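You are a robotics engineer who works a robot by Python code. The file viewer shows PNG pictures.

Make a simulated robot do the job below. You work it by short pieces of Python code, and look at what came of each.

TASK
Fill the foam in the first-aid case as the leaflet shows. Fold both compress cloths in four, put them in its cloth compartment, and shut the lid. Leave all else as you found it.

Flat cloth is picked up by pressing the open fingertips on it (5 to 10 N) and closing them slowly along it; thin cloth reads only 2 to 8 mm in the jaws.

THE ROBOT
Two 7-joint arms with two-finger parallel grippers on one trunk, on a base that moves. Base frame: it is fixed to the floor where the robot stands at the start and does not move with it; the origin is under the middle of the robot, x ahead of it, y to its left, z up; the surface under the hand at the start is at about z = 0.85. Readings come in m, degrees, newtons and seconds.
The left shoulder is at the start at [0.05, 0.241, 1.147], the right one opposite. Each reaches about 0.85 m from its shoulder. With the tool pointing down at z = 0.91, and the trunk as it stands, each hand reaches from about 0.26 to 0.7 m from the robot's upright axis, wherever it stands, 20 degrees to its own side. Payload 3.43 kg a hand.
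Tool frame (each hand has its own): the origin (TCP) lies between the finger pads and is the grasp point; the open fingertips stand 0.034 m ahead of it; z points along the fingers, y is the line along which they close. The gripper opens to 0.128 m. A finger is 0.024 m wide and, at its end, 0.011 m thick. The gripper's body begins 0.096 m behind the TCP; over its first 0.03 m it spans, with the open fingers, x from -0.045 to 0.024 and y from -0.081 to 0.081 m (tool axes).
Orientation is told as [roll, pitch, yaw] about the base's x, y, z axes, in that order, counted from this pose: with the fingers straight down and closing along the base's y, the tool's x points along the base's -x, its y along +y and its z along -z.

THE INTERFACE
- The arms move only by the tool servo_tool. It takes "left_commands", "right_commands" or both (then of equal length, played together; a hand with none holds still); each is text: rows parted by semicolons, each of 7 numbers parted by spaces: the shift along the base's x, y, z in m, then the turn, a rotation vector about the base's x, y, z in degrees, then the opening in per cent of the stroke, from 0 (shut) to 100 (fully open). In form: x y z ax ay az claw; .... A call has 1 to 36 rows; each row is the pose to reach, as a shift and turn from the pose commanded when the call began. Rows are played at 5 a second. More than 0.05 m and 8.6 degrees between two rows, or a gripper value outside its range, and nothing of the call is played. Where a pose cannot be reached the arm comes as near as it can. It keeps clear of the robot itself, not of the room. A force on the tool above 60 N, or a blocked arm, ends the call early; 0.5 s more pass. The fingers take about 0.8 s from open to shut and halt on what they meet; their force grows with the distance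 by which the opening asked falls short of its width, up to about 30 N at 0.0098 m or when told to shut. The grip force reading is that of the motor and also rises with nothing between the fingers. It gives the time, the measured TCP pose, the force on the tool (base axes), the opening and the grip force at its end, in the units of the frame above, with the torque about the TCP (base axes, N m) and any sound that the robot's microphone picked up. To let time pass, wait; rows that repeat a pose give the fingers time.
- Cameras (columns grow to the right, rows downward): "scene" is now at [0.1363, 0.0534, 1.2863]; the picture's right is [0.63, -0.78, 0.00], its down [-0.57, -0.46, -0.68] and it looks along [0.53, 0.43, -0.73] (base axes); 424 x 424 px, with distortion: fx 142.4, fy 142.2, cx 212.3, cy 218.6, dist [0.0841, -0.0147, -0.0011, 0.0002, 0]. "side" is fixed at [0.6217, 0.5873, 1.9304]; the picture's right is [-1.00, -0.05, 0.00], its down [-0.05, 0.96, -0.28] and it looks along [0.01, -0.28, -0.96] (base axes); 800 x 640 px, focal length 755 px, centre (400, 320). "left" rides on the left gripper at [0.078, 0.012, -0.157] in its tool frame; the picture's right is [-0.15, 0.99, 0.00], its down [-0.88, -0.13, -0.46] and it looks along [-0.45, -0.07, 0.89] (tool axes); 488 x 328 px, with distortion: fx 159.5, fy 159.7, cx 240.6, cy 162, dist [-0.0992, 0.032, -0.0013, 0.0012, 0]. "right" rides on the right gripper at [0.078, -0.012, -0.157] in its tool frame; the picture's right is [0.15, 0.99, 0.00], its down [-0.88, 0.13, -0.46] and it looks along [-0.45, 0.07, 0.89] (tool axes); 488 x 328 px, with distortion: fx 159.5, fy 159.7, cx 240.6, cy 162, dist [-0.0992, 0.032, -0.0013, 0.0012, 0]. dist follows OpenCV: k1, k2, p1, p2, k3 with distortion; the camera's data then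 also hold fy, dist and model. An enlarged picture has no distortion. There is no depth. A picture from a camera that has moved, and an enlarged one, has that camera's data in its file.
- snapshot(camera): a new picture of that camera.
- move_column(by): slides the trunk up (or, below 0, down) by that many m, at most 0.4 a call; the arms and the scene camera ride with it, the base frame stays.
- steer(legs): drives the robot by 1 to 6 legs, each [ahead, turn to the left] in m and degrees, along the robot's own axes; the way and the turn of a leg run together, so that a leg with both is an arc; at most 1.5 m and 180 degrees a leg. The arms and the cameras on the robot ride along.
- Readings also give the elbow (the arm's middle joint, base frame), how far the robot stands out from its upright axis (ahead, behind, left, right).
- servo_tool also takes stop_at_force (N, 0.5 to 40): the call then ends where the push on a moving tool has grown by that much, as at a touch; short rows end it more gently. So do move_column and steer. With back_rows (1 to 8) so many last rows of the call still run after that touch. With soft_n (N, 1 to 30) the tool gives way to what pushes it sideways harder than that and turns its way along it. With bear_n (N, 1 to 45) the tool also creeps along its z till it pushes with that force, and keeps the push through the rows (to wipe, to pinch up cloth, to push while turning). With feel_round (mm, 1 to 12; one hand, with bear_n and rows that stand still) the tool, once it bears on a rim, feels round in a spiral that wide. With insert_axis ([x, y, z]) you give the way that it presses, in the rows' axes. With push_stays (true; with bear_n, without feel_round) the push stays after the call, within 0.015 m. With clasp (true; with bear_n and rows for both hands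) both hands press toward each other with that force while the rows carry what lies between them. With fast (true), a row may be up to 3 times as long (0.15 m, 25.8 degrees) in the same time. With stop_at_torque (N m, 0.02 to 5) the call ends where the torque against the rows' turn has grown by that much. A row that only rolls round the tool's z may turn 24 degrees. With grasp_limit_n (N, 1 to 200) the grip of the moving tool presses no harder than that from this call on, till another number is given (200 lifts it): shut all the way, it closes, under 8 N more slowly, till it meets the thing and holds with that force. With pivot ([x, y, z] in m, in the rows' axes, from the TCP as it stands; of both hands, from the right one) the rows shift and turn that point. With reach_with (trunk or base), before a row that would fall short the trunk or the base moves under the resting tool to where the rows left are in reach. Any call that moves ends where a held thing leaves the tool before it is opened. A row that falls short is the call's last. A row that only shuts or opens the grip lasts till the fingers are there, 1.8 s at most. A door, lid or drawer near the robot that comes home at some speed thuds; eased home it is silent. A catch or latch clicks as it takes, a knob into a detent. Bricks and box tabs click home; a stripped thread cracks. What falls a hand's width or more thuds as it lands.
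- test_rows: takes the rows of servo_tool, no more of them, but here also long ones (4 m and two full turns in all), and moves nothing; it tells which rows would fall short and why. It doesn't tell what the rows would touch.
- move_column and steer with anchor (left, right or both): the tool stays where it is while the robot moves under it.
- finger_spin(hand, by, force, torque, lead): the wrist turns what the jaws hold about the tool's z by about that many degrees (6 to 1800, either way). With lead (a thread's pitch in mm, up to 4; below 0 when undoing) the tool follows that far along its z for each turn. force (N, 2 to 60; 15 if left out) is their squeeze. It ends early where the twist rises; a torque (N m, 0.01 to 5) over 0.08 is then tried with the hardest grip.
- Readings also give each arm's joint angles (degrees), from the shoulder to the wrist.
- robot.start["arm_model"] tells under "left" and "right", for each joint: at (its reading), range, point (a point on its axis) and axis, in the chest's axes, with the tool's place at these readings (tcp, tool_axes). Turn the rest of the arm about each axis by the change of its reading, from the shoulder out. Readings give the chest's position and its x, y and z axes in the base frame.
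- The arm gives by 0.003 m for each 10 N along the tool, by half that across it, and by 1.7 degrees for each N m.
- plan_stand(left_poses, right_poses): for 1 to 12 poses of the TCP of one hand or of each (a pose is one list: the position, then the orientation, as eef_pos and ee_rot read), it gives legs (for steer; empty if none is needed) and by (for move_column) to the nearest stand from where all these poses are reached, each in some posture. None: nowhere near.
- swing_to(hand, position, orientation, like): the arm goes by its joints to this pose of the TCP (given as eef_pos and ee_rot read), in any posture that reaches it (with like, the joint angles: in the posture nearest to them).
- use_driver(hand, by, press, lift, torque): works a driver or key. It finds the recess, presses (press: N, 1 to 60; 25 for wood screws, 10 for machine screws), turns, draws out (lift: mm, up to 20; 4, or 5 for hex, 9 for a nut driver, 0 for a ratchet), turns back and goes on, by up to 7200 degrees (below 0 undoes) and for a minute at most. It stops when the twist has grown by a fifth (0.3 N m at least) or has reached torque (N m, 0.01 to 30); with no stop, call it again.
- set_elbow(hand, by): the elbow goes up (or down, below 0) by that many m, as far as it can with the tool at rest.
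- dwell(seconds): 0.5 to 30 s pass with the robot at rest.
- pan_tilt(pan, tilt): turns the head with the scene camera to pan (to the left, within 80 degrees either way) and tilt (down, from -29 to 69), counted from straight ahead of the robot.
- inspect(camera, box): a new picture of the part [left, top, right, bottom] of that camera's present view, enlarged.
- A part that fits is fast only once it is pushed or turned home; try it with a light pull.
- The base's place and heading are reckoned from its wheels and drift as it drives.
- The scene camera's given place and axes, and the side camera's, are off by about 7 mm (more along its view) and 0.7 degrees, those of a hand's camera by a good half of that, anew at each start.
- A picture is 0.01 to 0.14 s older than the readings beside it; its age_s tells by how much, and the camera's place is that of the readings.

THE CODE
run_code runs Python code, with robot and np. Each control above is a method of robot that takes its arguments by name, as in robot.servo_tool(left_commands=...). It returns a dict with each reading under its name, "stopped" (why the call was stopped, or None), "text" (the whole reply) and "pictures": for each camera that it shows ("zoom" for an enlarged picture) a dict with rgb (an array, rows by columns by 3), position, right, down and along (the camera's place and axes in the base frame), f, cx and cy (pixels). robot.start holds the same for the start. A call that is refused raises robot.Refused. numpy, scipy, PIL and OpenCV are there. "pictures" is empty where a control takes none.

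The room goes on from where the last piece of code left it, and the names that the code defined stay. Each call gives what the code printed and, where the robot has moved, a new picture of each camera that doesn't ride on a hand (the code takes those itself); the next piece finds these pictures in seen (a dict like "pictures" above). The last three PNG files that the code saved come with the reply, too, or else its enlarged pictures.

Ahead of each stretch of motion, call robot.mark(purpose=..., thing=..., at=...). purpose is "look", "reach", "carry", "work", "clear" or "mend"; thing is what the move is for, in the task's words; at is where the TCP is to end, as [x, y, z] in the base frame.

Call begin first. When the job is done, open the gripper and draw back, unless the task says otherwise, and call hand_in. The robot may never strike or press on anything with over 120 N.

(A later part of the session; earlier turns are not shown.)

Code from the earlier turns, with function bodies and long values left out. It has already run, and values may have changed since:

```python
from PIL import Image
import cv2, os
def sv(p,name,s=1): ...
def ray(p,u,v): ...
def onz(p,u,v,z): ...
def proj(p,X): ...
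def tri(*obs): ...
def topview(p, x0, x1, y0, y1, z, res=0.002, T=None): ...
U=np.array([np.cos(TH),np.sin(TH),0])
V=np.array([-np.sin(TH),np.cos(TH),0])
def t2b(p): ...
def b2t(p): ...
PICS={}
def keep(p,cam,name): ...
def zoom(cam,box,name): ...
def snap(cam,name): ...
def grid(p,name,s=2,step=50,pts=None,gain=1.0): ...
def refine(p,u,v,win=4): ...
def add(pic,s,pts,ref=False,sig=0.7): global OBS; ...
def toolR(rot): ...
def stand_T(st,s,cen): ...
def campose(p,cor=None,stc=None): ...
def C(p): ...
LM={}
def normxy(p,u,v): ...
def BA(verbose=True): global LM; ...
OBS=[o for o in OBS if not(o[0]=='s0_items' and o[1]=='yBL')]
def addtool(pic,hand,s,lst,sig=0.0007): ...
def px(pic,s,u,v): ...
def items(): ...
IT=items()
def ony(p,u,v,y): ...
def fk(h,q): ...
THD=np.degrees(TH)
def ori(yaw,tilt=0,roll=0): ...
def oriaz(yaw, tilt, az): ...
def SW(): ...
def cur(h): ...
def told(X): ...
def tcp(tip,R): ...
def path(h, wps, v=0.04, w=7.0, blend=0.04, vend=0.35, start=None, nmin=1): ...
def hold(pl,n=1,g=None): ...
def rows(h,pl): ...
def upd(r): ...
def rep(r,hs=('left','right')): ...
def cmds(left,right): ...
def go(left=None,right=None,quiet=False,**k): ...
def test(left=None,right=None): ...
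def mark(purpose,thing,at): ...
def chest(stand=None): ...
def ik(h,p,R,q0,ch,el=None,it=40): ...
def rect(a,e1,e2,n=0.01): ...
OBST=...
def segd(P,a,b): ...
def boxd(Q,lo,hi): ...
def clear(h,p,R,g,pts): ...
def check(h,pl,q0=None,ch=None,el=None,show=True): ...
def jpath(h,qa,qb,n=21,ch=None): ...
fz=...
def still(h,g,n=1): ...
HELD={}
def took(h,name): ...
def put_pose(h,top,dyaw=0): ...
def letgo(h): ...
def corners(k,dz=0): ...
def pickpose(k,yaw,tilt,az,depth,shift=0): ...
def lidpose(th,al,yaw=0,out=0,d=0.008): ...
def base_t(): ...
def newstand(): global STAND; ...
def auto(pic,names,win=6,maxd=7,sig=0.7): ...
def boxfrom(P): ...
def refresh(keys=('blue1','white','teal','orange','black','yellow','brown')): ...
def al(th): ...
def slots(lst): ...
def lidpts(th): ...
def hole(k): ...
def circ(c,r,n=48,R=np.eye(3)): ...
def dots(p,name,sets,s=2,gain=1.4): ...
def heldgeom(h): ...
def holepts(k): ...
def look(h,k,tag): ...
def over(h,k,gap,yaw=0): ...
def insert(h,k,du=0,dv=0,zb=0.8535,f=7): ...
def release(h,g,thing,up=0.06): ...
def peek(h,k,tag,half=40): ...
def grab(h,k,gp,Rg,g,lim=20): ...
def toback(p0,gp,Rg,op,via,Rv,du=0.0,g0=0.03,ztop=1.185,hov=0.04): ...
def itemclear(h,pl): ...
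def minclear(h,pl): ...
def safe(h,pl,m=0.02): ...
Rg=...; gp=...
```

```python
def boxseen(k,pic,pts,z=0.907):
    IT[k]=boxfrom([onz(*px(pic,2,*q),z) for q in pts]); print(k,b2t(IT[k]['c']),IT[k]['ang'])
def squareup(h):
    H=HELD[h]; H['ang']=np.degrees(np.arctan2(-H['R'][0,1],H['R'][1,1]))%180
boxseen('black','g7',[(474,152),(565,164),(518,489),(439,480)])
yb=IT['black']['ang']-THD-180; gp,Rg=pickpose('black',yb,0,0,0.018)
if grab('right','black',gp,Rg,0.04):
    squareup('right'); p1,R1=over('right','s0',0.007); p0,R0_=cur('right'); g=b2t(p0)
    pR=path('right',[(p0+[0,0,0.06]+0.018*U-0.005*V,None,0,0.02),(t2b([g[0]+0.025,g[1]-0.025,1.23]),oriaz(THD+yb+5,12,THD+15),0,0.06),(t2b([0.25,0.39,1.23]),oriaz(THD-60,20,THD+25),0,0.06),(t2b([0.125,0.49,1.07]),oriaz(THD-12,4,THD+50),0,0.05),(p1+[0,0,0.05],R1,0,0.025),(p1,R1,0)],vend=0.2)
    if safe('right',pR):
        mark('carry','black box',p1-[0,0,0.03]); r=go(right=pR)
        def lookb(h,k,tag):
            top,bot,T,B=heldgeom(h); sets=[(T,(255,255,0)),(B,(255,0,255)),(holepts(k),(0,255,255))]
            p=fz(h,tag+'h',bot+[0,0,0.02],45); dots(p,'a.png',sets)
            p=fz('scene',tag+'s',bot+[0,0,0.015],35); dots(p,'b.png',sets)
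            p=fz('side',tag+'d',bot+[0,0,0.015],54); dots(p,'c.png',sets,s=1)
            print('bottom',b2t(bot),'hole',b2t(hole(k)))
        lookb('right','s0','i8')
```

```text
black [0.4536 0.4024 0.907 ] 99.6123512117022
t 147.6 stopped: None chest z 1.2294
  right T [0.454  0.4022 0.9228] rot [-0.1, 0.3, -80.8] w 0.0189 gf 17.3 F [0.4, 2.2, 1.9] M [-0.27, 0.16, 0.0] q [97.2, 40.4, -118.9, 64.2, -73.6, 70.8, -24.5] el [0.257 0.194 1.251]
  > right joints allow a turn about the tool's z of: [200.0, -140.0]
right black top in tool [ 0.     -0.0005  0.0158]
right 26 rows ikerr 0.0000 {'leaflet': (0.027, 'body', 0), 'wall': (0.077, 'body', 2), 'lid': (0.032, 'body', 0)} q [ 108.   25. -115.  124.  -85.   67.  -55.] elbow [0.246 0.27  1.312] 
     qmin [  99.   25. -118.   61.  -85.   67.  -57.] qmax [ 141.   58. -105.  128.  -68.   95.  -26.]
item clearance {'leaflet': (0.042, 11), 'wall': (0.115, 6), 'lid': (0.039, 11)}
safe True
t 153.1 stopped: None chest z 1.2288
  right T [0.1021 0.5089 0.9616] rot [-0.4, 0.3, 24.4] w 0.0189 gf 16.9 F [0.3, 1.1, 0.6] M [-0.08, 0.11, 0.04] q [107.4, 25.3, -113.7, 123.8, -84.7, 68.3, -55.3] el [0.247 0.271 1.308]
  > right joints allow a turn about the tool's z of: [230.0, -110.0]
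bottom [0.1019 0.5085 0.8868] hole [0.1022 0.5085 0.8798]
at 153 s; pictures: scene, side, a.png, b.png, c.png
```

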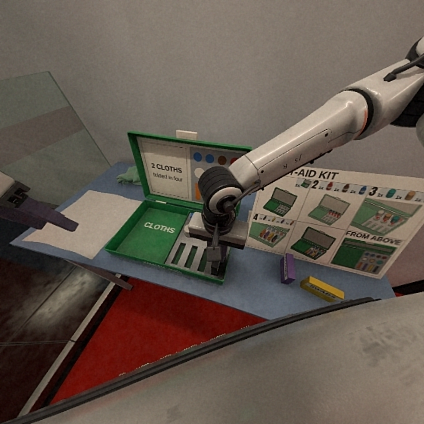

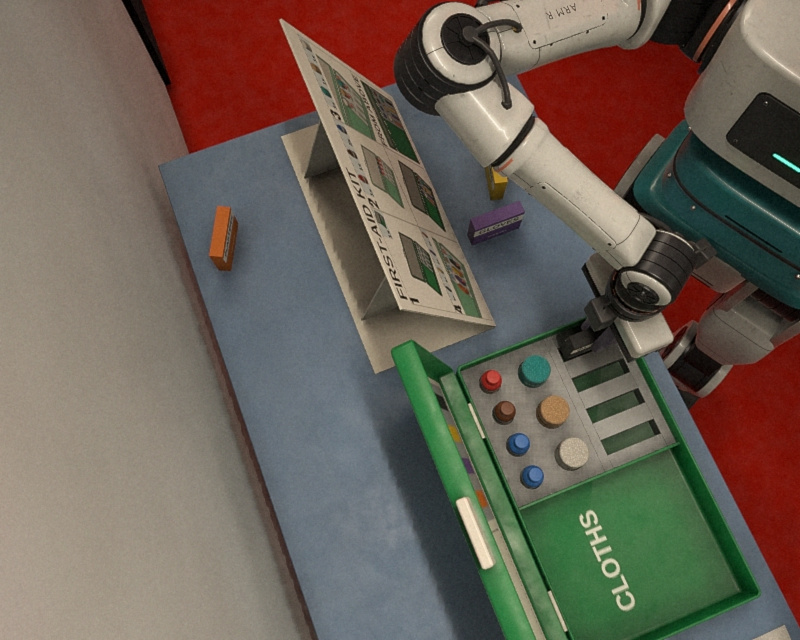

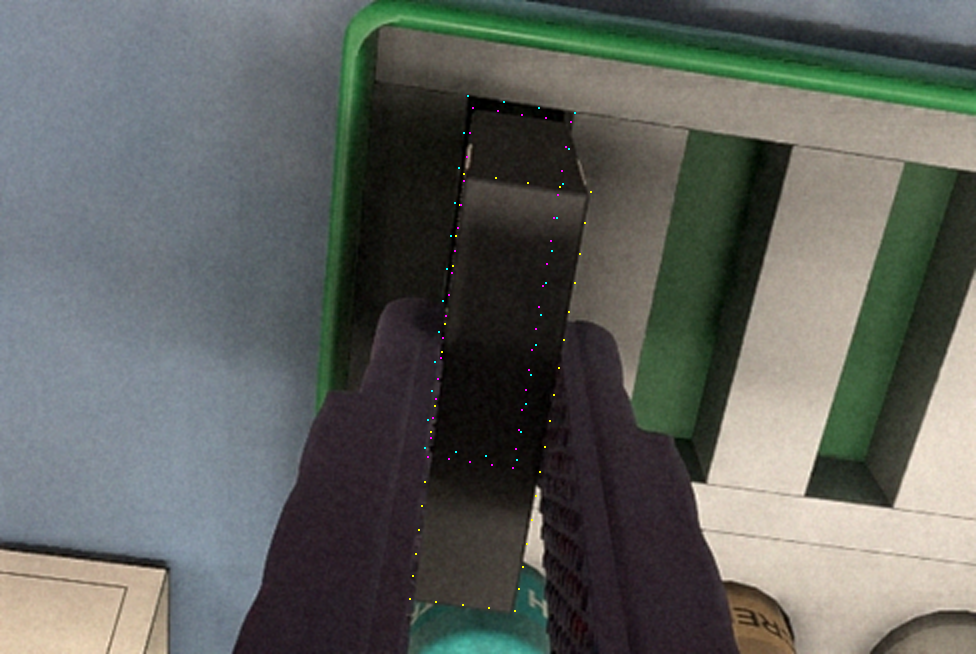

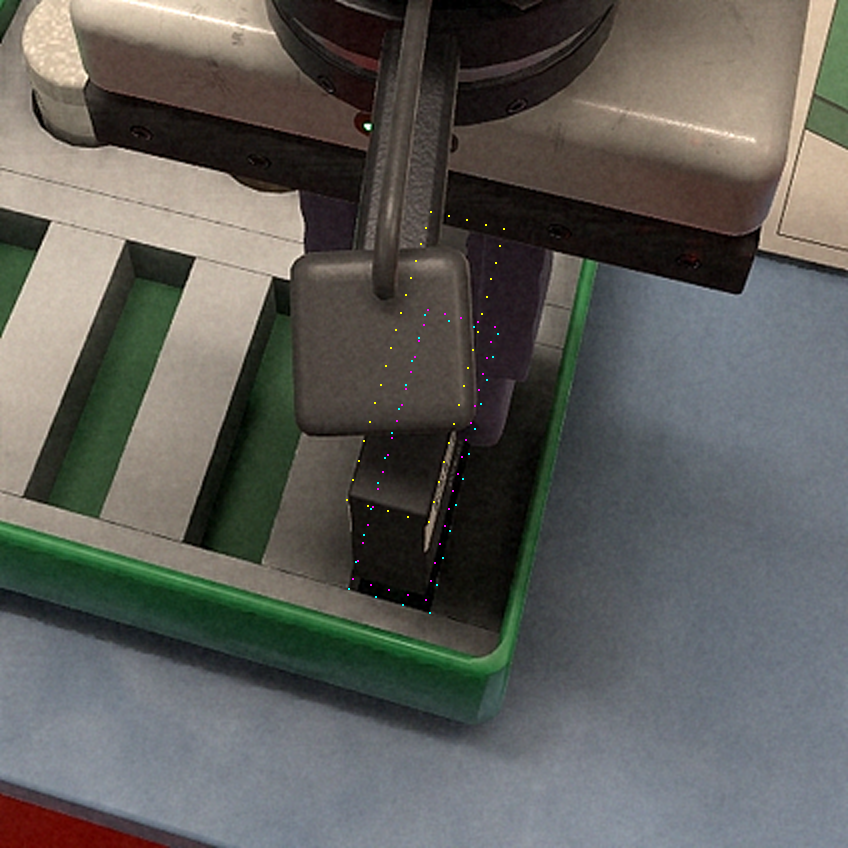

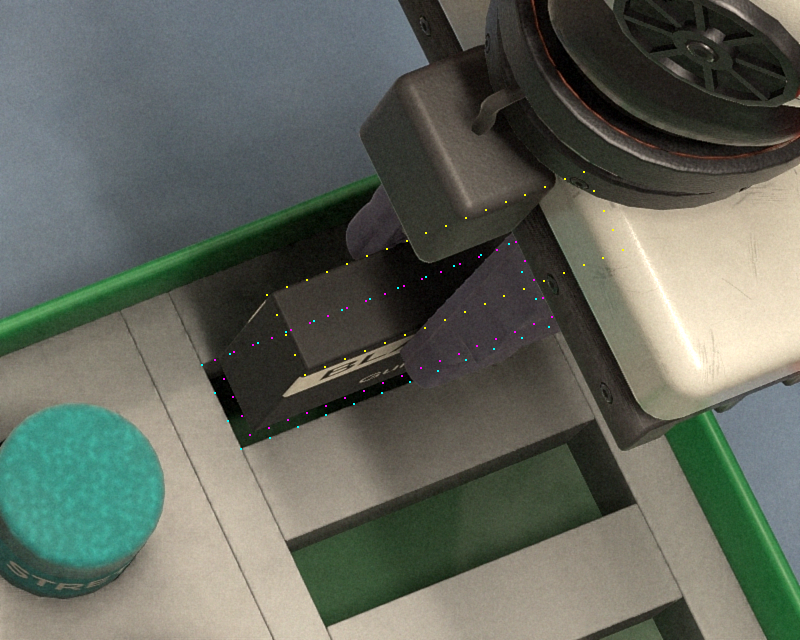

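```python
r=insert('right','s0',du=0.0,zb=0.8535)
if heldgeom('right')[1][2]<0.857:
    p0,R0_=release('right',0.028,'black box')
    yb=IT['orange']['ang']-THD-180
    for tilt in(0,5,8):
        gp,Rg=pickpose('orange',yb,tilt,yb,0.018); print(tilt,'along'); check('right',[(gp,Rg,0.04)],[95,52,-115,40,-70,73,-54])
        gp,Rg=pickpose('orange',yb,tilt,yb+90,0.018); print(tilt,'across'); check('right',[(gp,Rg,0.04)],[95,52,-115,40,-70,73,-54])
    gp,Rg=pickpose('orange',yb,8,yb+180,0.018); check('right',[(gp,Rg,0.04)],[95,52,-115,40,-70,73,-54])
```

```text
t 154.9 stopped: None chest z 1.2288
  right T [0.1029 0.5091 0.9287] rot [-0.4, 0.3, 24.4] w 0.0189 gf 16.7 F [0.9, 0.5, 1.3] M [0.06, 0.18, -0.04] q [103.5, 24.1, -116.6, 122.7, -90.0, 66.0, -53.9] el [0.251 0.279 1.288]
  > right joints allow a turn about the tool's z of: [220.0, -110.0]
bottom now [0.1028 0.5087 0.8539]
0 along
right 1 rows ikerr 0.0000 {'leaflet': (0.039, 'fore', 0), 'wall': (0.014, 'body', 0), 'lid': (0.254, 'cam', 0)} q [  91.   53. -116.   35.  -68.   76.  -54.] elbow [0.243 0.129 1.224] 
     qmin [  91.   53. -116.   35.  -68.   76.  -54.] qmax [  91.   53. -116.   35.  -68.   76.  -54.]
0 across
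right 1 rows ikerr 0.0000 {'leaflet': (0.039, 'fore', 0), 'wall': (0.014, 'body', 0), 'lid': (0.254, 'cam', 0)} q [  91.   53. -116.   35.  -68.   76.  -54.] elbow [0.243 0.129 1.224] 
     qmin [  91.   53. -116.   35.  -68.   76.  -54.] qmax [  91.   53. -116.   35.  -68.   76.  -54.]
5 along
right 1 rows ikerr 0.0000 {'leaflet': (0.037, 'fore', 0), 'wall': (0.005, 'body', 0), 'lid': (0.246, 'cam', 0)} q [  89.   47. -117.   27.  -69.   80.  -55.] elbow [0.251 0.158 1.217] 
     qmin [  89.   47. -117.   27.  -69.   80.  -55.] qmax [  89.   47. -117.   27.  -69.   80.  -55.]
5 across
right 1 rows ikerr 0.0000 {'leaflet': (0.041, 'fore', 0), 'wall': (0.023, 'body', 0), 'lid': (0.235, 'cam', 0)} q [  96.   58. -119.   49.  -75.   70.  -45.] elbow [0.232 0.101 1.236] 
     qmin [  96.   58. -119.   49.  -75.   70.  -45.] qmax [  96.   58. -119.   49.  -75.   70.  -45.]
8 along
right 1 rows ikerr 0.0000 {'leaflet': (0.032, 'fore', 0), 'wall': (0.005, 'body', 0), 'lid': (0.241, 'fore', 0)} q [  87.   43. -118.   20.  -69.   83.  -57.] elbow [0.255 0.182 1.209] 
     qmin [  87.   43. -118.   20.  -69.   83.  -57.] qmax [  87.   43. -118.   20.  -69.   83.  -57.]
8 across
right 1 rows ikerr 0.0000 {'leaflet': (0.039, 'fore', 0), 'wall': (0.028, 'body', 0), 'lid': (0.224, 'cam', 0)} q [  98.   61. -121.   55.  -79.   67.  -40.] elbow [0.226 0.089 1.241] 
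     qmin [  98.   61. -121.   55.  -79.   67.  -40.] qmax [  98.   61. -121.   55.  -79.   67.  -40.]
right 1 rows ikerr 0.0000 {'leaflet': (0.035, 'fore', 0), 'wall': (0.021, 'body', 0), 'lid': (0.27, 'cam', 0)} q [  92.   60. -114.   42.  -66.   71.  -56.] elbow [0.228 0.092 1.225] 
     qmin [  92.   60. -114.   42.  -66.   71.  -56.] qmax [  92.   60. -114.   42.  -66.   71.  -56.]
at 155 s; pictures: scene, side
```

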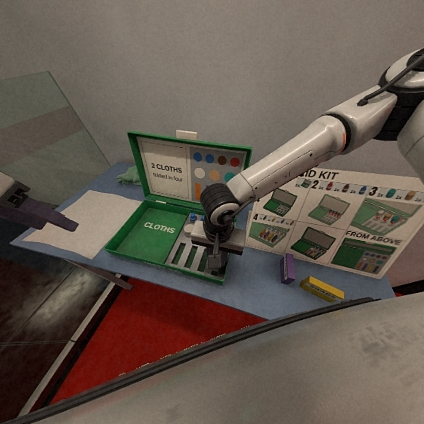

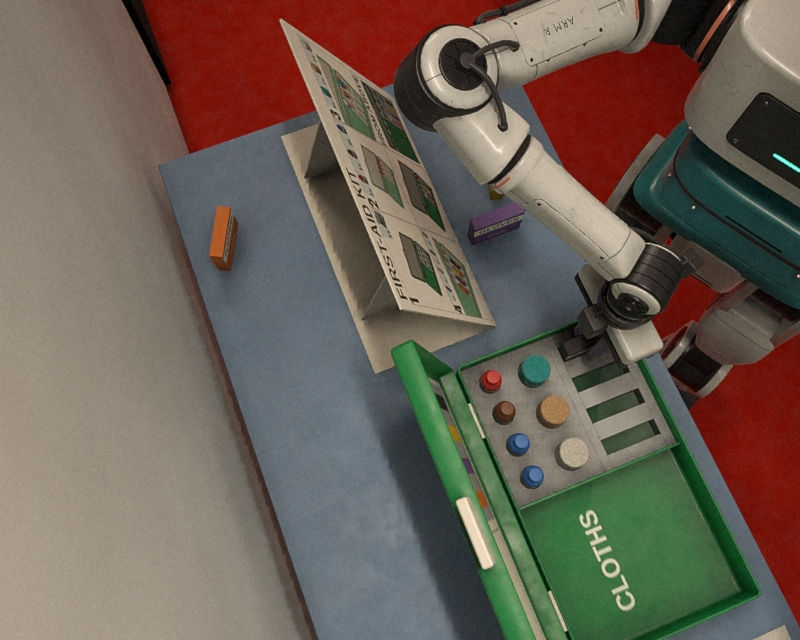

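```python
gp,Rg=pickpose('orange',yb,5,yb+90,0.018); g=b2t(gp); p0,R0_=cur('right')
pR=path('right',[(p0+[0,0,0.07],None,0.028,0.03),(t2b([0.22,0.36,1.12]),oriaz(THD-35,12,THD+20),0.035,0.07),(t2b([0.33,0.26,1.185]),oriaz(THD-75,16,THD+5),0.04,0.05),(t2b([g[0]-0.015,g[1]+0.005,1.185]),oriaz(THD+yb,14,THD-10),0.04,0.06),(gp+[0,0,0.11]-0.003*U,oriaz(THD+yb,7,THD+yb+90),0.04,0.02),(gp+[0,0,0.04]-0.003*U,Rg,0.04)])
if safe('right',pR):
    mark('reach','orange box',gp); r=go(right=pR); peek('right','orange','g8',50); check('right',path('right',[(gp,Rg,0.04)]))
```

```text
right 26 rows ikerr 0.0000 {'leaflet': (0.031, 'fing', 15), 'wall': (0.025, 'body', 25), 'lid': (0.12, 'fing', 7)} q [ 102.   60. -120.   52.  -77.   75.  -44.] elbow [0.226 0.091 1.253] 
     qmin [ 102.   25. -120.   52.  -89.   67.  -57.] qmax [ 141.   77. -110.  134.  -75.  104.  -38.]
safe True
t 161.0 stopped: None chest z 1.2296
  right T [0.5293 0.161  0.9631] rot [5.3, 0.0, -91.8] w 0.0397 gf 0.1 F [-0.1, 2.9, 3.1] M [-0.44, 0.06, -0.16] q [101.2, 60.5, -118.8, 52.7, -77.7, 74.8, -43.1] el [0.226 0.089 1.253]
  > right joints allow a turn about the tool's z of: [220.0, -130.0]
right 3 rows ikerr 0.0000 {'leaflet': (0.04, 'fore', 2), 'wall': (0.023, 'body', 2), 'lid': (0.234, 'cam', 0)} q [  95.   58. -119.   49.  -75.   70.  -45.] elbow [0.232 0.1   1.236] 
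     qmin [  95.   58. -119.   49.  -77.   70.  -45.] qmax [  99.   60. -119.   52.  -75.   73.  -44.]
at 161 s; pictures: scene, side, a.png
```

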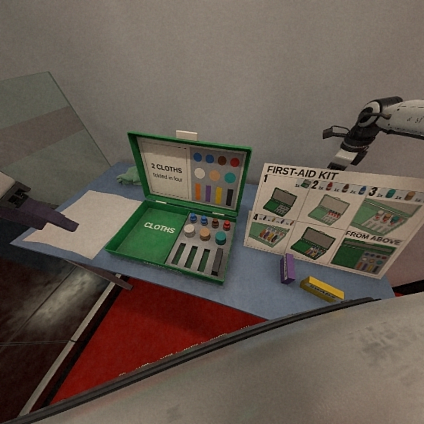

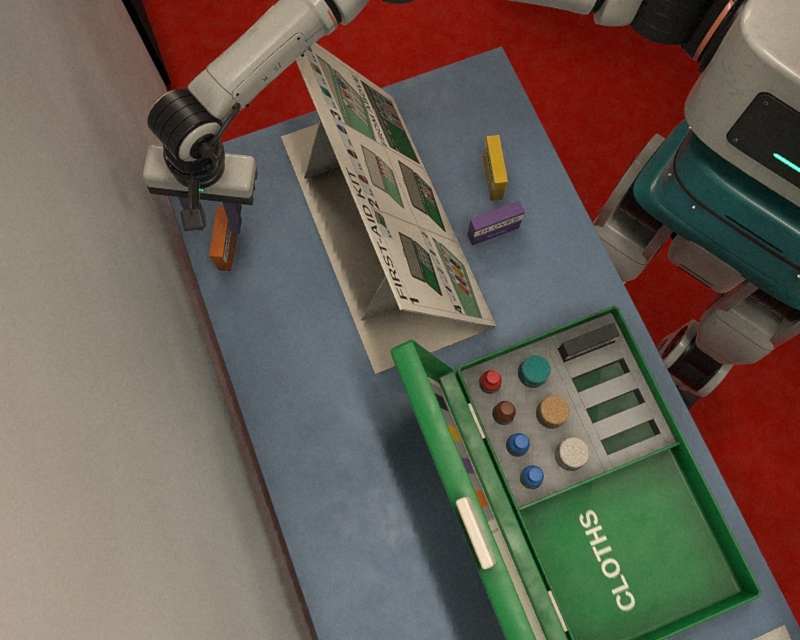

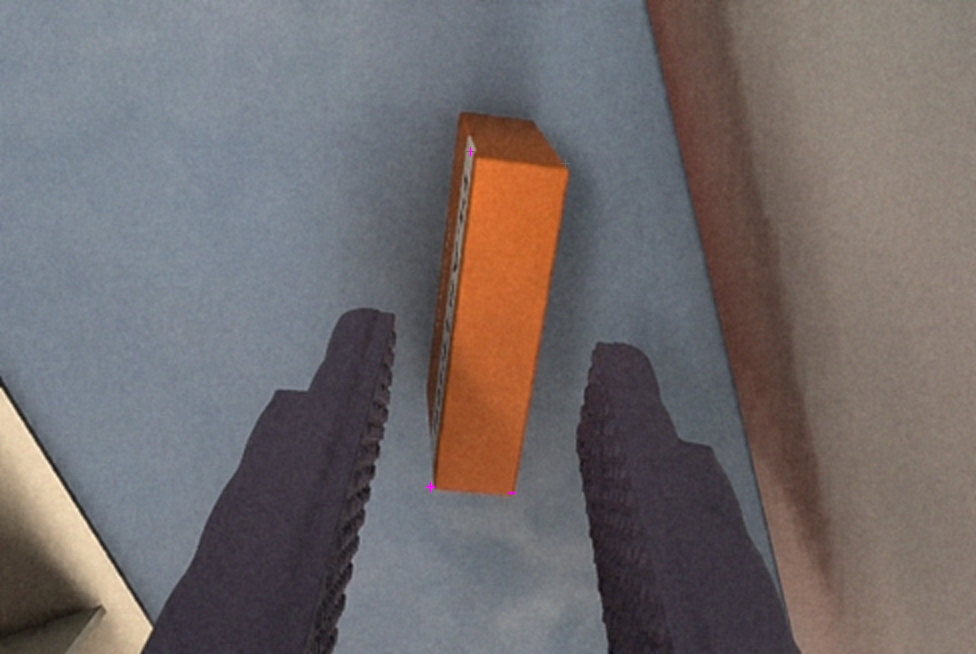

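```python
boxseen('orange','g8',[(476,156),(568,167),(514,493),(435,487)])
yb=IT['orange']['ang']-THD-180; gp,Rg=pickpose('orange',yb,5,yb+90,0.018)
if grab('right','orange',gp,Rg,0.04):
    HELD['right']['R']=ori(THD+yb); squareup('right'); HELD['right']['off'][2]-=0.0005
    p1,R1=over('right','s3',0.007); p0,R0_=cur('right'); g=b2t(p0)
    pR=path('right',[(p0+[0,0,0.07]-0.003*U,oriaz(THD+yb,7,THD+yb+90),0,0.02),(t2b([g[0]-0.02,g[1]+0.01,1.23]),oriaz(THD+yb+5,16,THD-10),0,0.06),(t2b([0.26,0.34,1.23]),oriaz(THD-62,20,THD+20),0,0.07),(t2b([0.125,0.59,1.07]),oriaz(THD-10,4,THD+50),0,0.05),(p1+[0,0,0.05],R1,0,0.025),(p1,R1,0)],vend=0.2)
    if safe('right',pR):
        mark('carry','orange box',p1-[0,0,0.03]); r=go(right=pR); lookb('right','s3','i9')
```

```text
orange [0.5357 0.1592 0.907 ] 88.97758659709142
t 163.5 stopped: None chest z 1.2296
  right T [0.5324 0.1613 0.9236] rot [4.9, -0.3, -91.3] w 0.0189 gf 18.2 F [-0.3, 1.9, 1.8] M [-0.16, 0.0, -0.26] q [94.7, 58.1, -118.0, 48.4, -75.5, 70.7, -45.5] el [0.233 0.101 1.235]
  > right joints allow a turn about the tool's z of: [220.0, -120.0]
right orange top in tool [-0.0003  0.0025  0.0169]
right 29 rows ikerr 0.0000 {'leaflet': (0.052, 'fore', 0), 'wall': (0.024, 'body', 0), 'lid': (0.12, 'fing', 17)} q [ 103.    3. -110.   93.  -77.   71.  -64.] elbow [0.21  0.385 1.293] 
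     qmin [  98.    3. -119.   51.  -89.   71.  -64.] qmax [ 143.   71. -104.  124.  -69.  104.  -35.]
item clearance {'leaflet': (0.042, 12), 'wall': (0.056, 0), 'lid': (0.096, 18)}
safe True
t 169.7 stopped: None chest z 1.2288
  right T [0.1023 0.6489 0.9623] rot [0.3, 0.4, 24.6] w 0.0189 gf 17.8 F [0.4, 1.0, 2.3] M [-0.1, 0.04, 0.02] q [103.0, 3.6, -109.6, 93.4, -77.2, 70.6, -64.3] el [0.211 0.384 1.292]
  > right joints allow a turn about the tool's z of: [250.0, -110.0]
bottom [0.1021 0.6493 0.8869] hole [0.102  0.6492 0.8799]
at 170 s; pictures: scene, side, a.png, b.png, c.png
```

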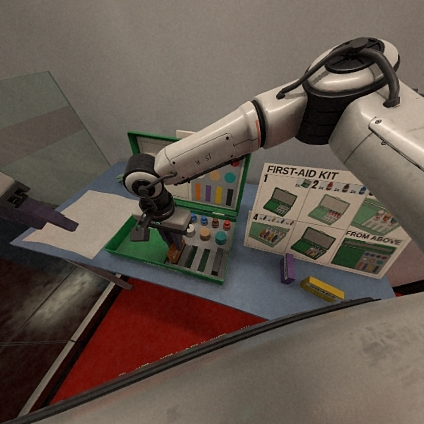

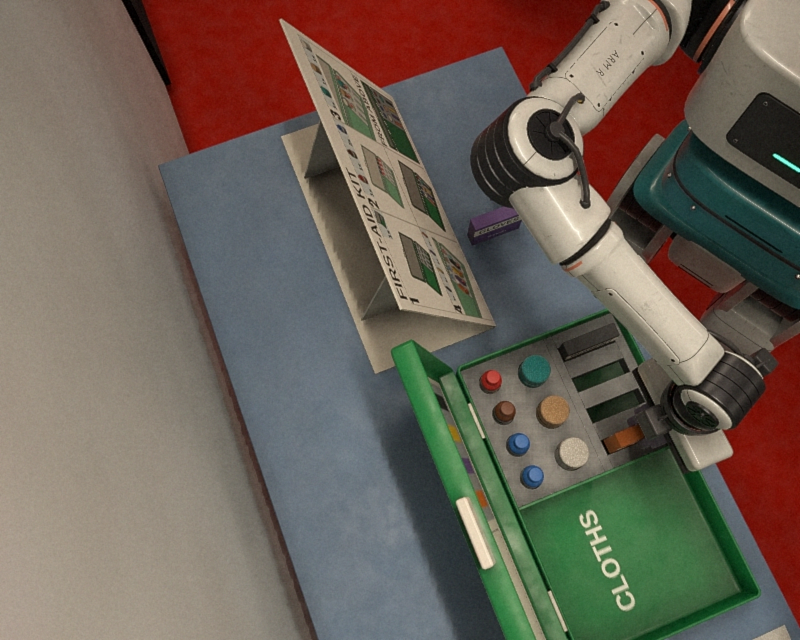

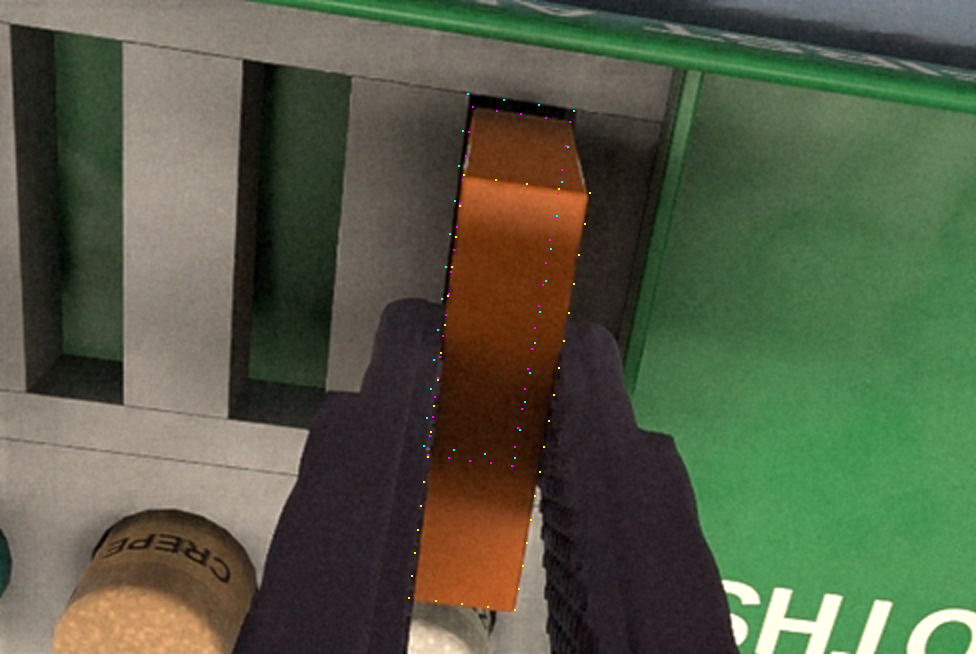

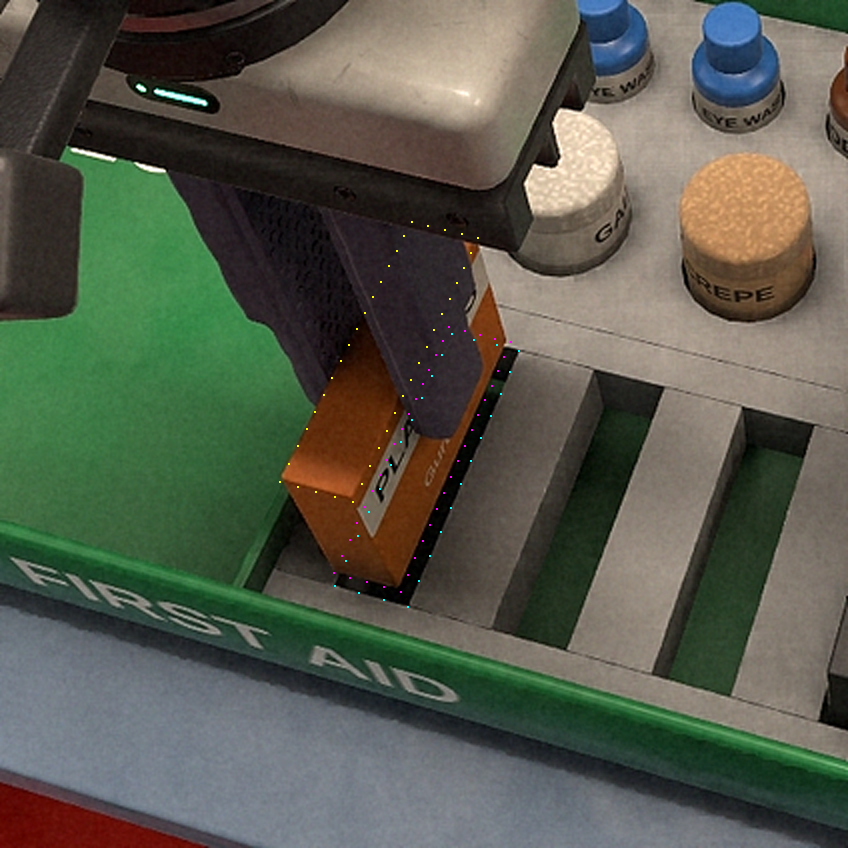

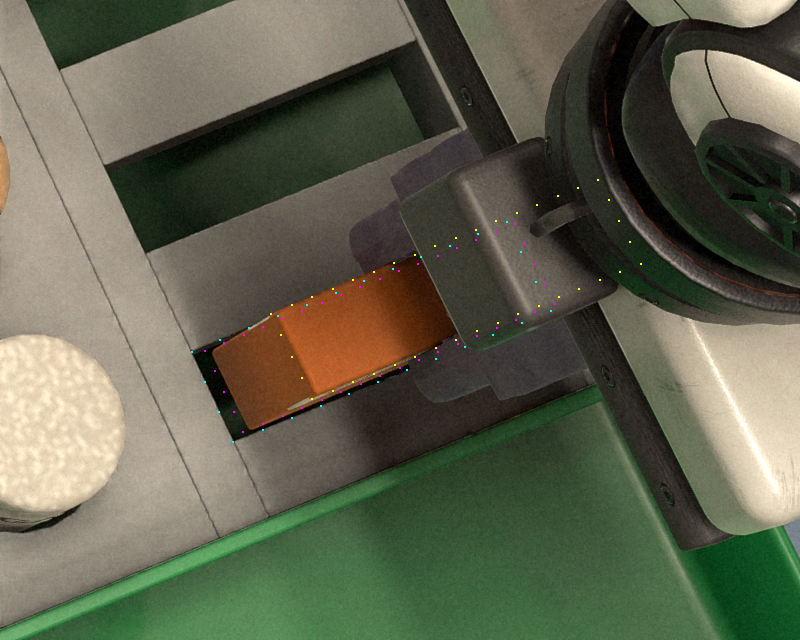

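```python
r=insert('right','s3',du=0.0,dv=-0.0003,zb=0.8535)
assert heldgeom('right')[1][2]<0.857
p0,R0_=release('right',0.028,'orange box',0.08)
pR=path('right',[(p0+[0,0,0.07],None,0.028,0.03),(t2b([0.19,0.42,1.01]),ori(THD),0.04)])
if safe('right',pR): r=go(right=pR)
def tv(p,u0,u1,v0,v1,z=0.849,res=0.001,name=None,gridstep=0.05,gain=1.2,pts=None):
    a=topview(C(p),u0,u1,v0,v1,z,res,T=t2b); a=np.clip(a.astype(np.float32)*gain,0,255).astype(np.uint8)
    if gridstep:
        for u in np.arange(np.ceil(u0/gridstep-1e-6)*gridstep,u1,gridstep):
            y=int(round((u1-u)/res)); cv2.putText(a,'%.2f'%u,(2,y+4),0,0.38,(255,255,0),1)
            for v in np.arange(np.ceil(v0/gridstep-1e-6)*gridstep,v1,gridstep):
                x=int(round((v1-v)/res)); cv2.drawMarker(a,(x,y),(255,255,0),cv2.MARKER_CROSS,5,1)
        for v in np.arange(np.ceil(v0/gridstep-1e-6)*gridstep,v1,gridstep): cv2.putText(a,'%.2f'%v,(int(round((v1-v)/res))-14,12),0,0.38,(255,255,0),1)
    if pts is not None:
        for q in pts: cv2.drawMarker(a,(int(round((v1-q[1])/res)),int(round((u1-q[0])/res))),(255,0,255),cv2.MARKER_TILTED_CROSS,9,1)
    if name: Image.fromarray(a).save(name)
    return a
p=zoom('scene',[0,130,180,310],'s7'); tv(p,-0.08,0.66,0.65,1.45,res=0.0008,name='a.png')
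p=zoom('left',[80,0,488,274],'l11'); tv(p,-0.08,0.66,0.65,1.45,res=0.0008,name='b.png')
p=snap('left','l11w'); grid(p,'c.png',2,gain=1.2)
```

```text
t 171.4 stopped: None chest z 1.2288
  right T [0.1017 0.6491 0.9291] rot [0.2, 0.4, 24.6] w 0.0189 gf 17.2 F [1.2, 2.3, 0.6] M [-0.16, 0.16, -0.06] q [99.6, 2.6, -112.1, 92.4, -80.3, 67.8, -63.6] el [0.212 0.389 1.273]
  > right joints allow a turn about the tool's z of: [250.0, -110.0]
bottom now [0.1015 0.6494 0.8537]
right 10 rows ikerr 0.0000 {'leaflet': (0.066, 'fing', 9), 'wall': (0.32, 'upper', 6), 'lid': (0.11, 'body', 9)} q [ 115.   51. -115.  127.  -80.   77.  -78.] elbow [0.232 0.129 1.311] 
     qmin [ 101.    3. -115.   93.  -80.   70.  -78.] qmax [ 115.   51. -107.  127.  -74.   77.  -64.]
safe True
t 174.8 stopped: None chest z 1.2287
  right T [0.1897 0.4196 1.0099] rot [-0.1, -0.2, 24.6] w 0.0408 gf 0.1 F [0.5, 2.6, 0.6] M [-0.32, 0.28, 0.01] q [115.5, 51.0, -115.2, 127.3, -80.4, 76.9, -77.9] el [0.232 0.129 1.311]
  > right joints allow a turn about the tool's z of: [260.0, -90.0]
at 175 s; pictures: scene, side, a.png, b.png, c.png
```

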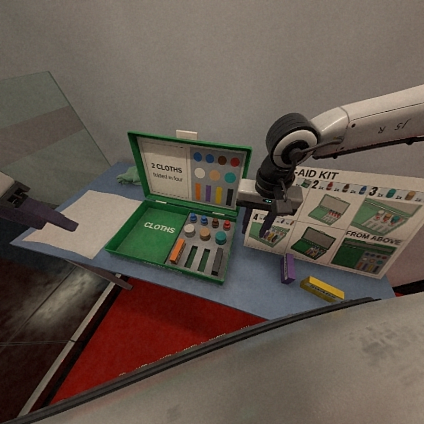

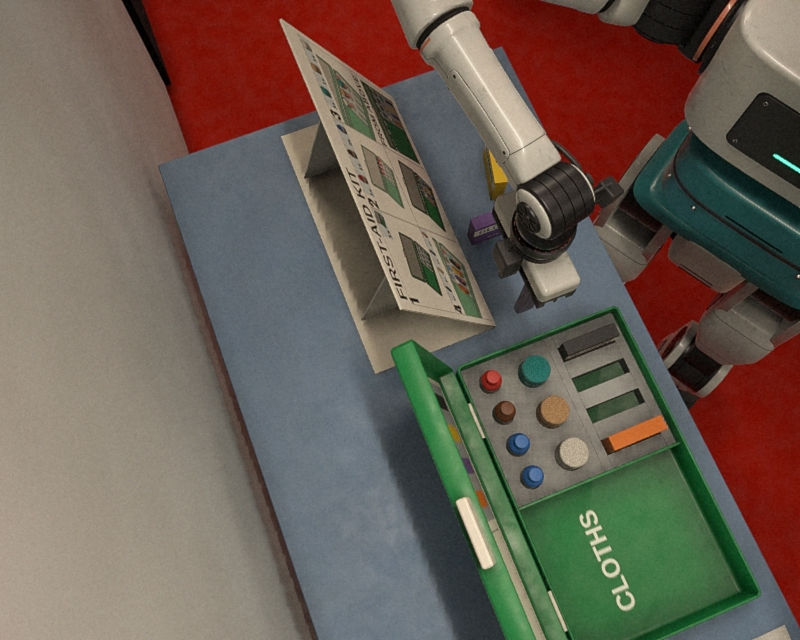

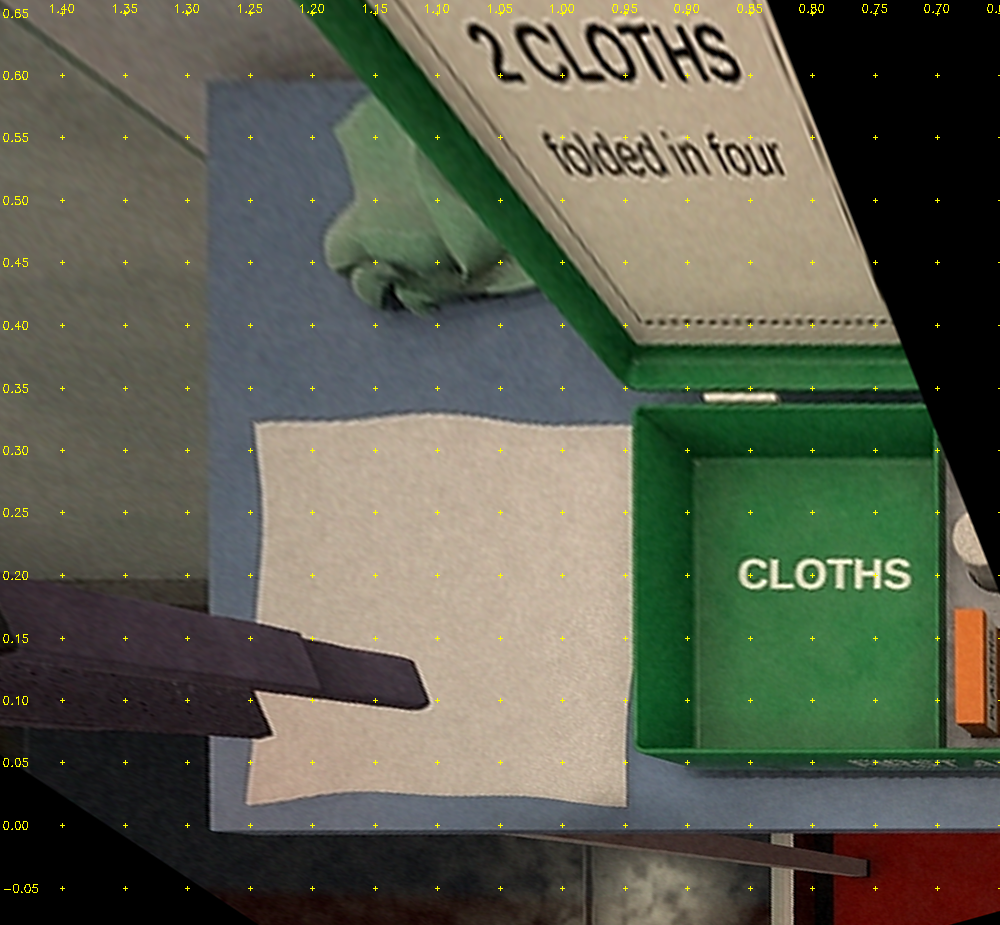

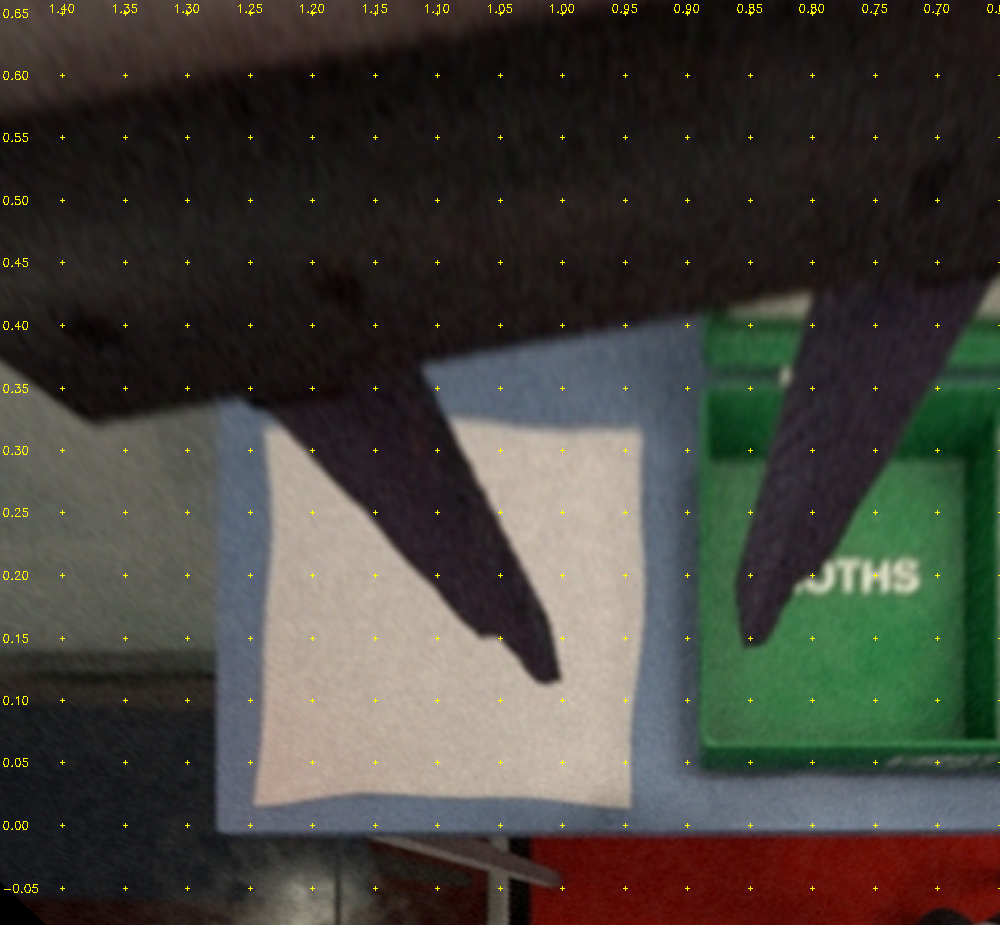

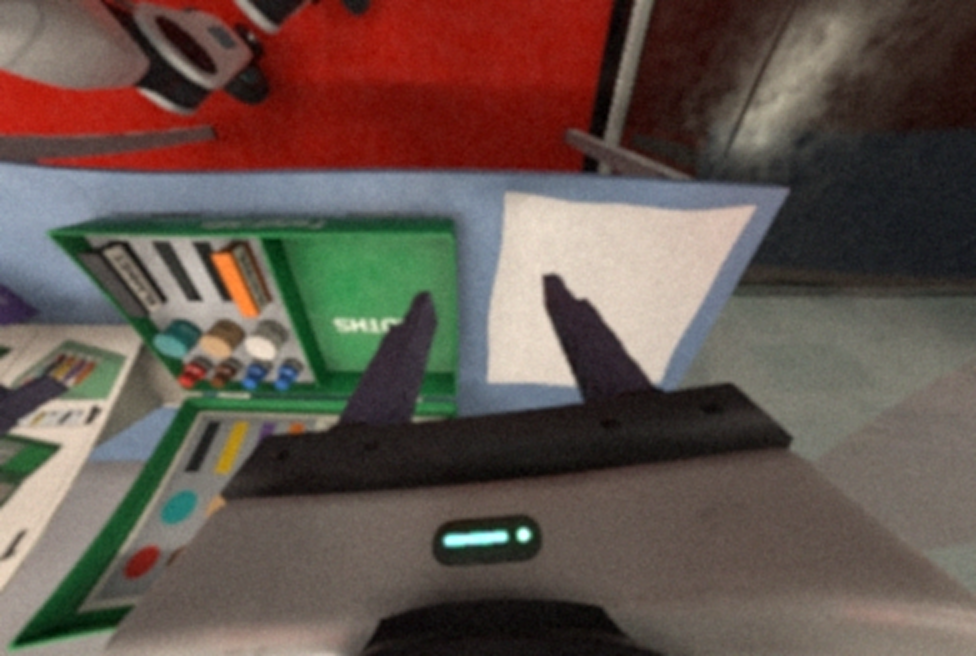

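```python
print('panel corner',b2t(tri((C('S0'),55,70),(C('s3'),48.3,71.3))[0]))
p=zoom('left',[250,0,400,100],'l12'); grid(p,'a.png',2,gain=1.5)
p=zoom('scene',[0,255,160,424],'s8'); grid(p,'b.png',2,gain=1.5)
a=tv(PICS['l11w'],-1.2,0.8,0.4,2.4,z=0.0,res=0.004,gridstep=0.2,gain=1.5); p=snap('scene','s8w'); b=tv(p,-1.2,0.8,0.4,2.4,z=0.0,res=0.004,gridstep=0.2,gain=1.5); sv(np.hstack([a,b]),'c.png')
```

```text
panel corner [0.5795 1.3452 1.2283]
at 175 s; pictures: a.png, b.png, c.png
```

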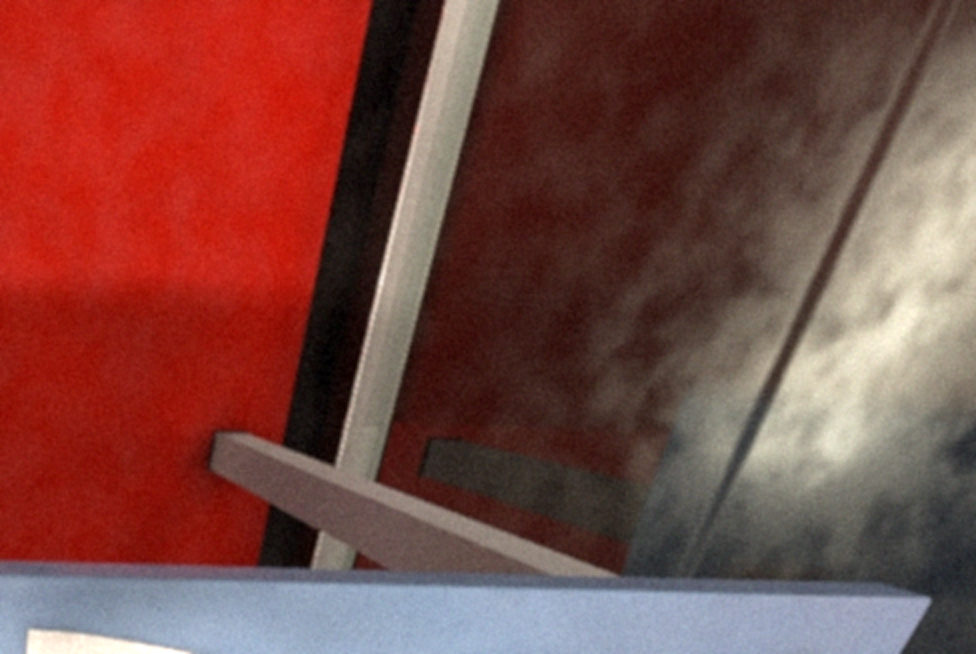

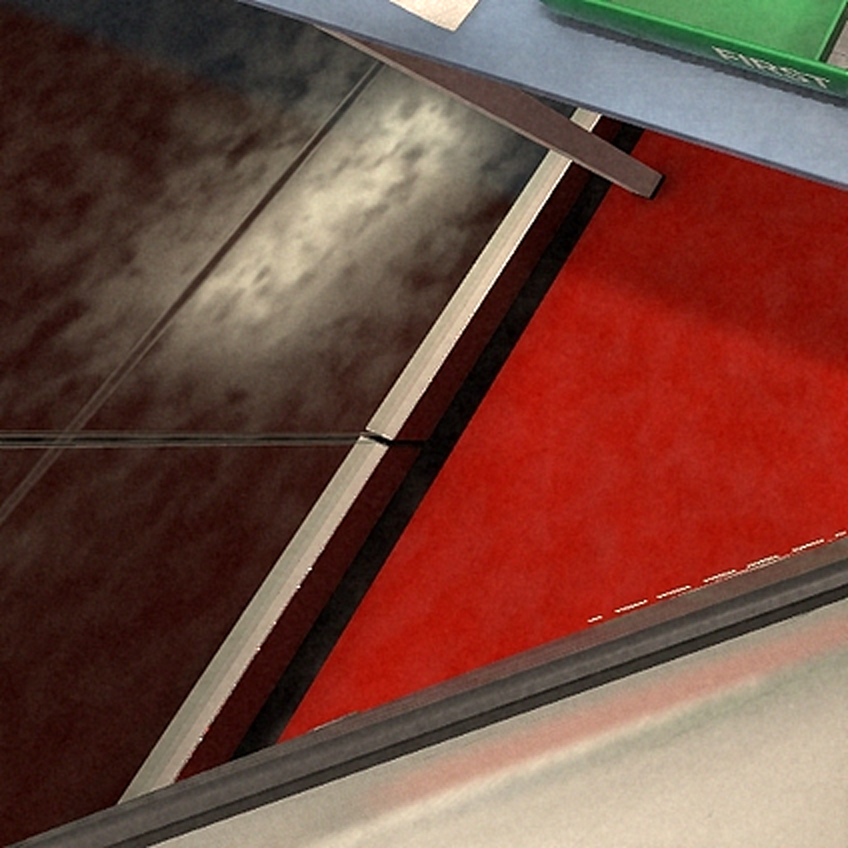

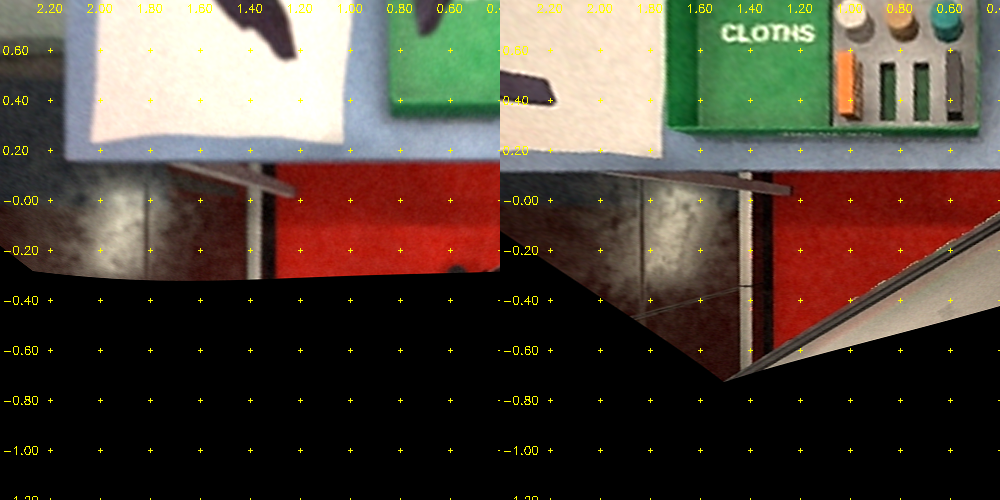

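```python
def wallview(p,v):
    return topview(C(p),0,1.5,-0.7,0.9,0,0.004,T=lambda P:t2b(np.stack([P[:,1],np.full(len(P),v),P[:,0]],1)))
print(b2t(C('l11w')['position']),b2t(C('s8w')['position']),b2t(C('S0')['position']))
ims=[]
for v in(1.305,1.345):
    row=[]
    for n in('l11w','s8w','S0'):
        a=np.clip(wallview(PICS[n],v)*1.5,0,255).astype(np.uint8).copy()
        for z in np.arange(0,1.5,0.1): cv2.putText(a,'%.1f'%z,(0,int((1.5-z)/0.004)+3),0,0.35,(255,255,0),1); [cv2.drawMarker(a,(int((0.9-u)/0.004),int((1.5-z)/0.004)),(255,255,0),cv2.MARKER_CROSS,3,1) for u in np.arange(-0.6,0.81,0.2)]
        row.append(a)
    ims.append(np.hstack(row))
sv(np.vstack(ims),'a.png')
```

```text
[-0.0765  0.9096  1.2098] [-0.0768  0.4704  1.3562] [-0.2092  0.3978  1.2821]
at 175 s; pictures: a.png
```

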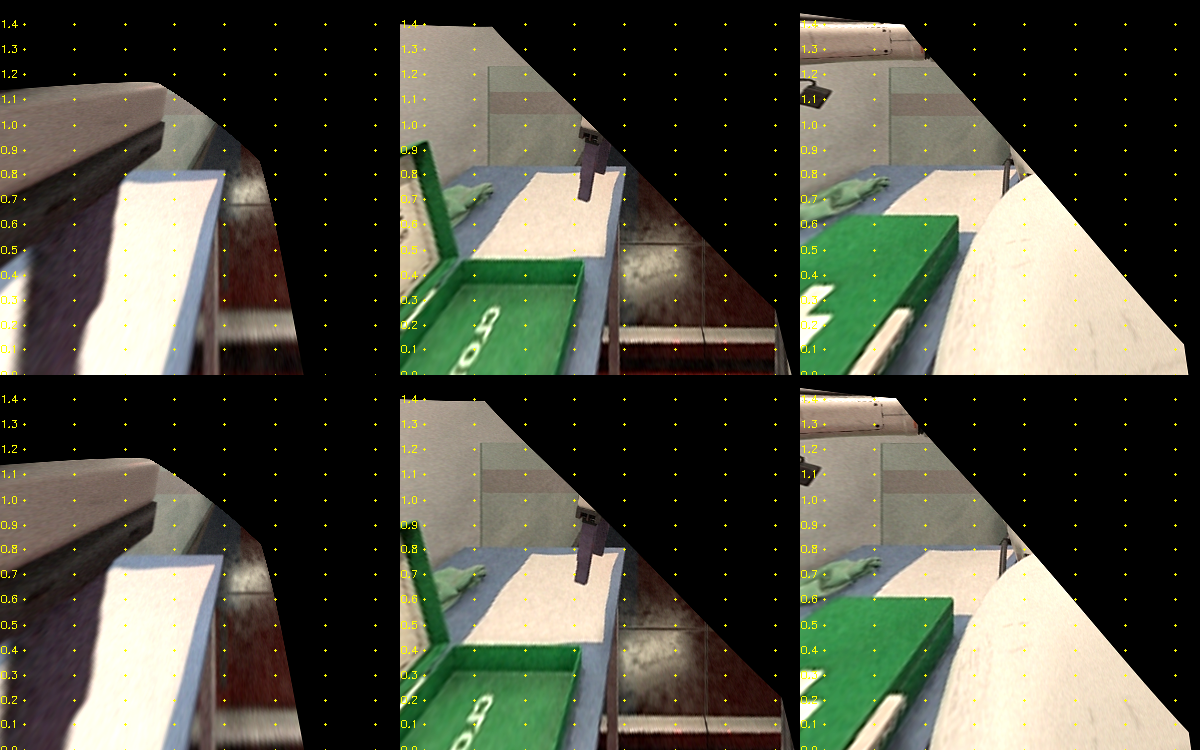

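```python
OBST['glass']=t2b(rect([-1.0,1.315,0.6],[1.6,0,0],[0,0,0.635],0.02))
gp,Rg=pickpose('purple',IT['purple']['ang']-THD,0,0,0.018)
mark('reach','purple box',gp)
r=upd(robot.steer(legs=[[-0.13,0.0]])); newstand(); rep(r); print(base_t())
p=fz('scene','s9',t2b([0.15,0.56,0.88]),40); auto('s9',[f's{i}{k}' for i in(1,2) for k in('FR','FL','BR','BL')]); grid(p,'a.png',2,pts=[(o[2],o[3]) for o in OBS if o[0]=='s9'],gain=1.3)
p=fz('scene','s10',t2b([0.16,0.25,0.88]),60); grid(p,'b.png',2,pts=proj(C(p),[LM[k] for k in('qFR','qFL','qBL','qBR','yFR','yFL','yBR','yBL','lfL','lfR')]),gain=1.3)
```

```text
t 176.4 stopped: None chest z 1.2288
  left T [-0.0819  0.8547  1.0702] rot [0.0, -10.2, 34.7] w 0.0705 gf 0.2 F [1.8, 2.8, -0.1] M [-0.63, 0.58, 0.01] q [95.5, 64.4, -83.3, 106.3, 91.8, -91.1, 21.9] el [-0.414  0.89   1.246]
  right T [0.0792 0.3545 1.01  ] rot [-0.1, -0.3, 24.6] w 0.0408 gf 0.0 F [0.7, 0.6, 1.1] M [0.05, 0.16, -0.13] q [115.5, 51.0, -115.2, 127.2, -80.4, 76.9, -78.0] el [0.121 0.064 1.311]
(np.float64(-0.32552085420947113), np.float64(0.34458703840914295), np.float64(30.46583755800555))
s9 8 shift [-0.8634  0.2141]
at 176 s; pictures: scene, side, a.png, b.png
```

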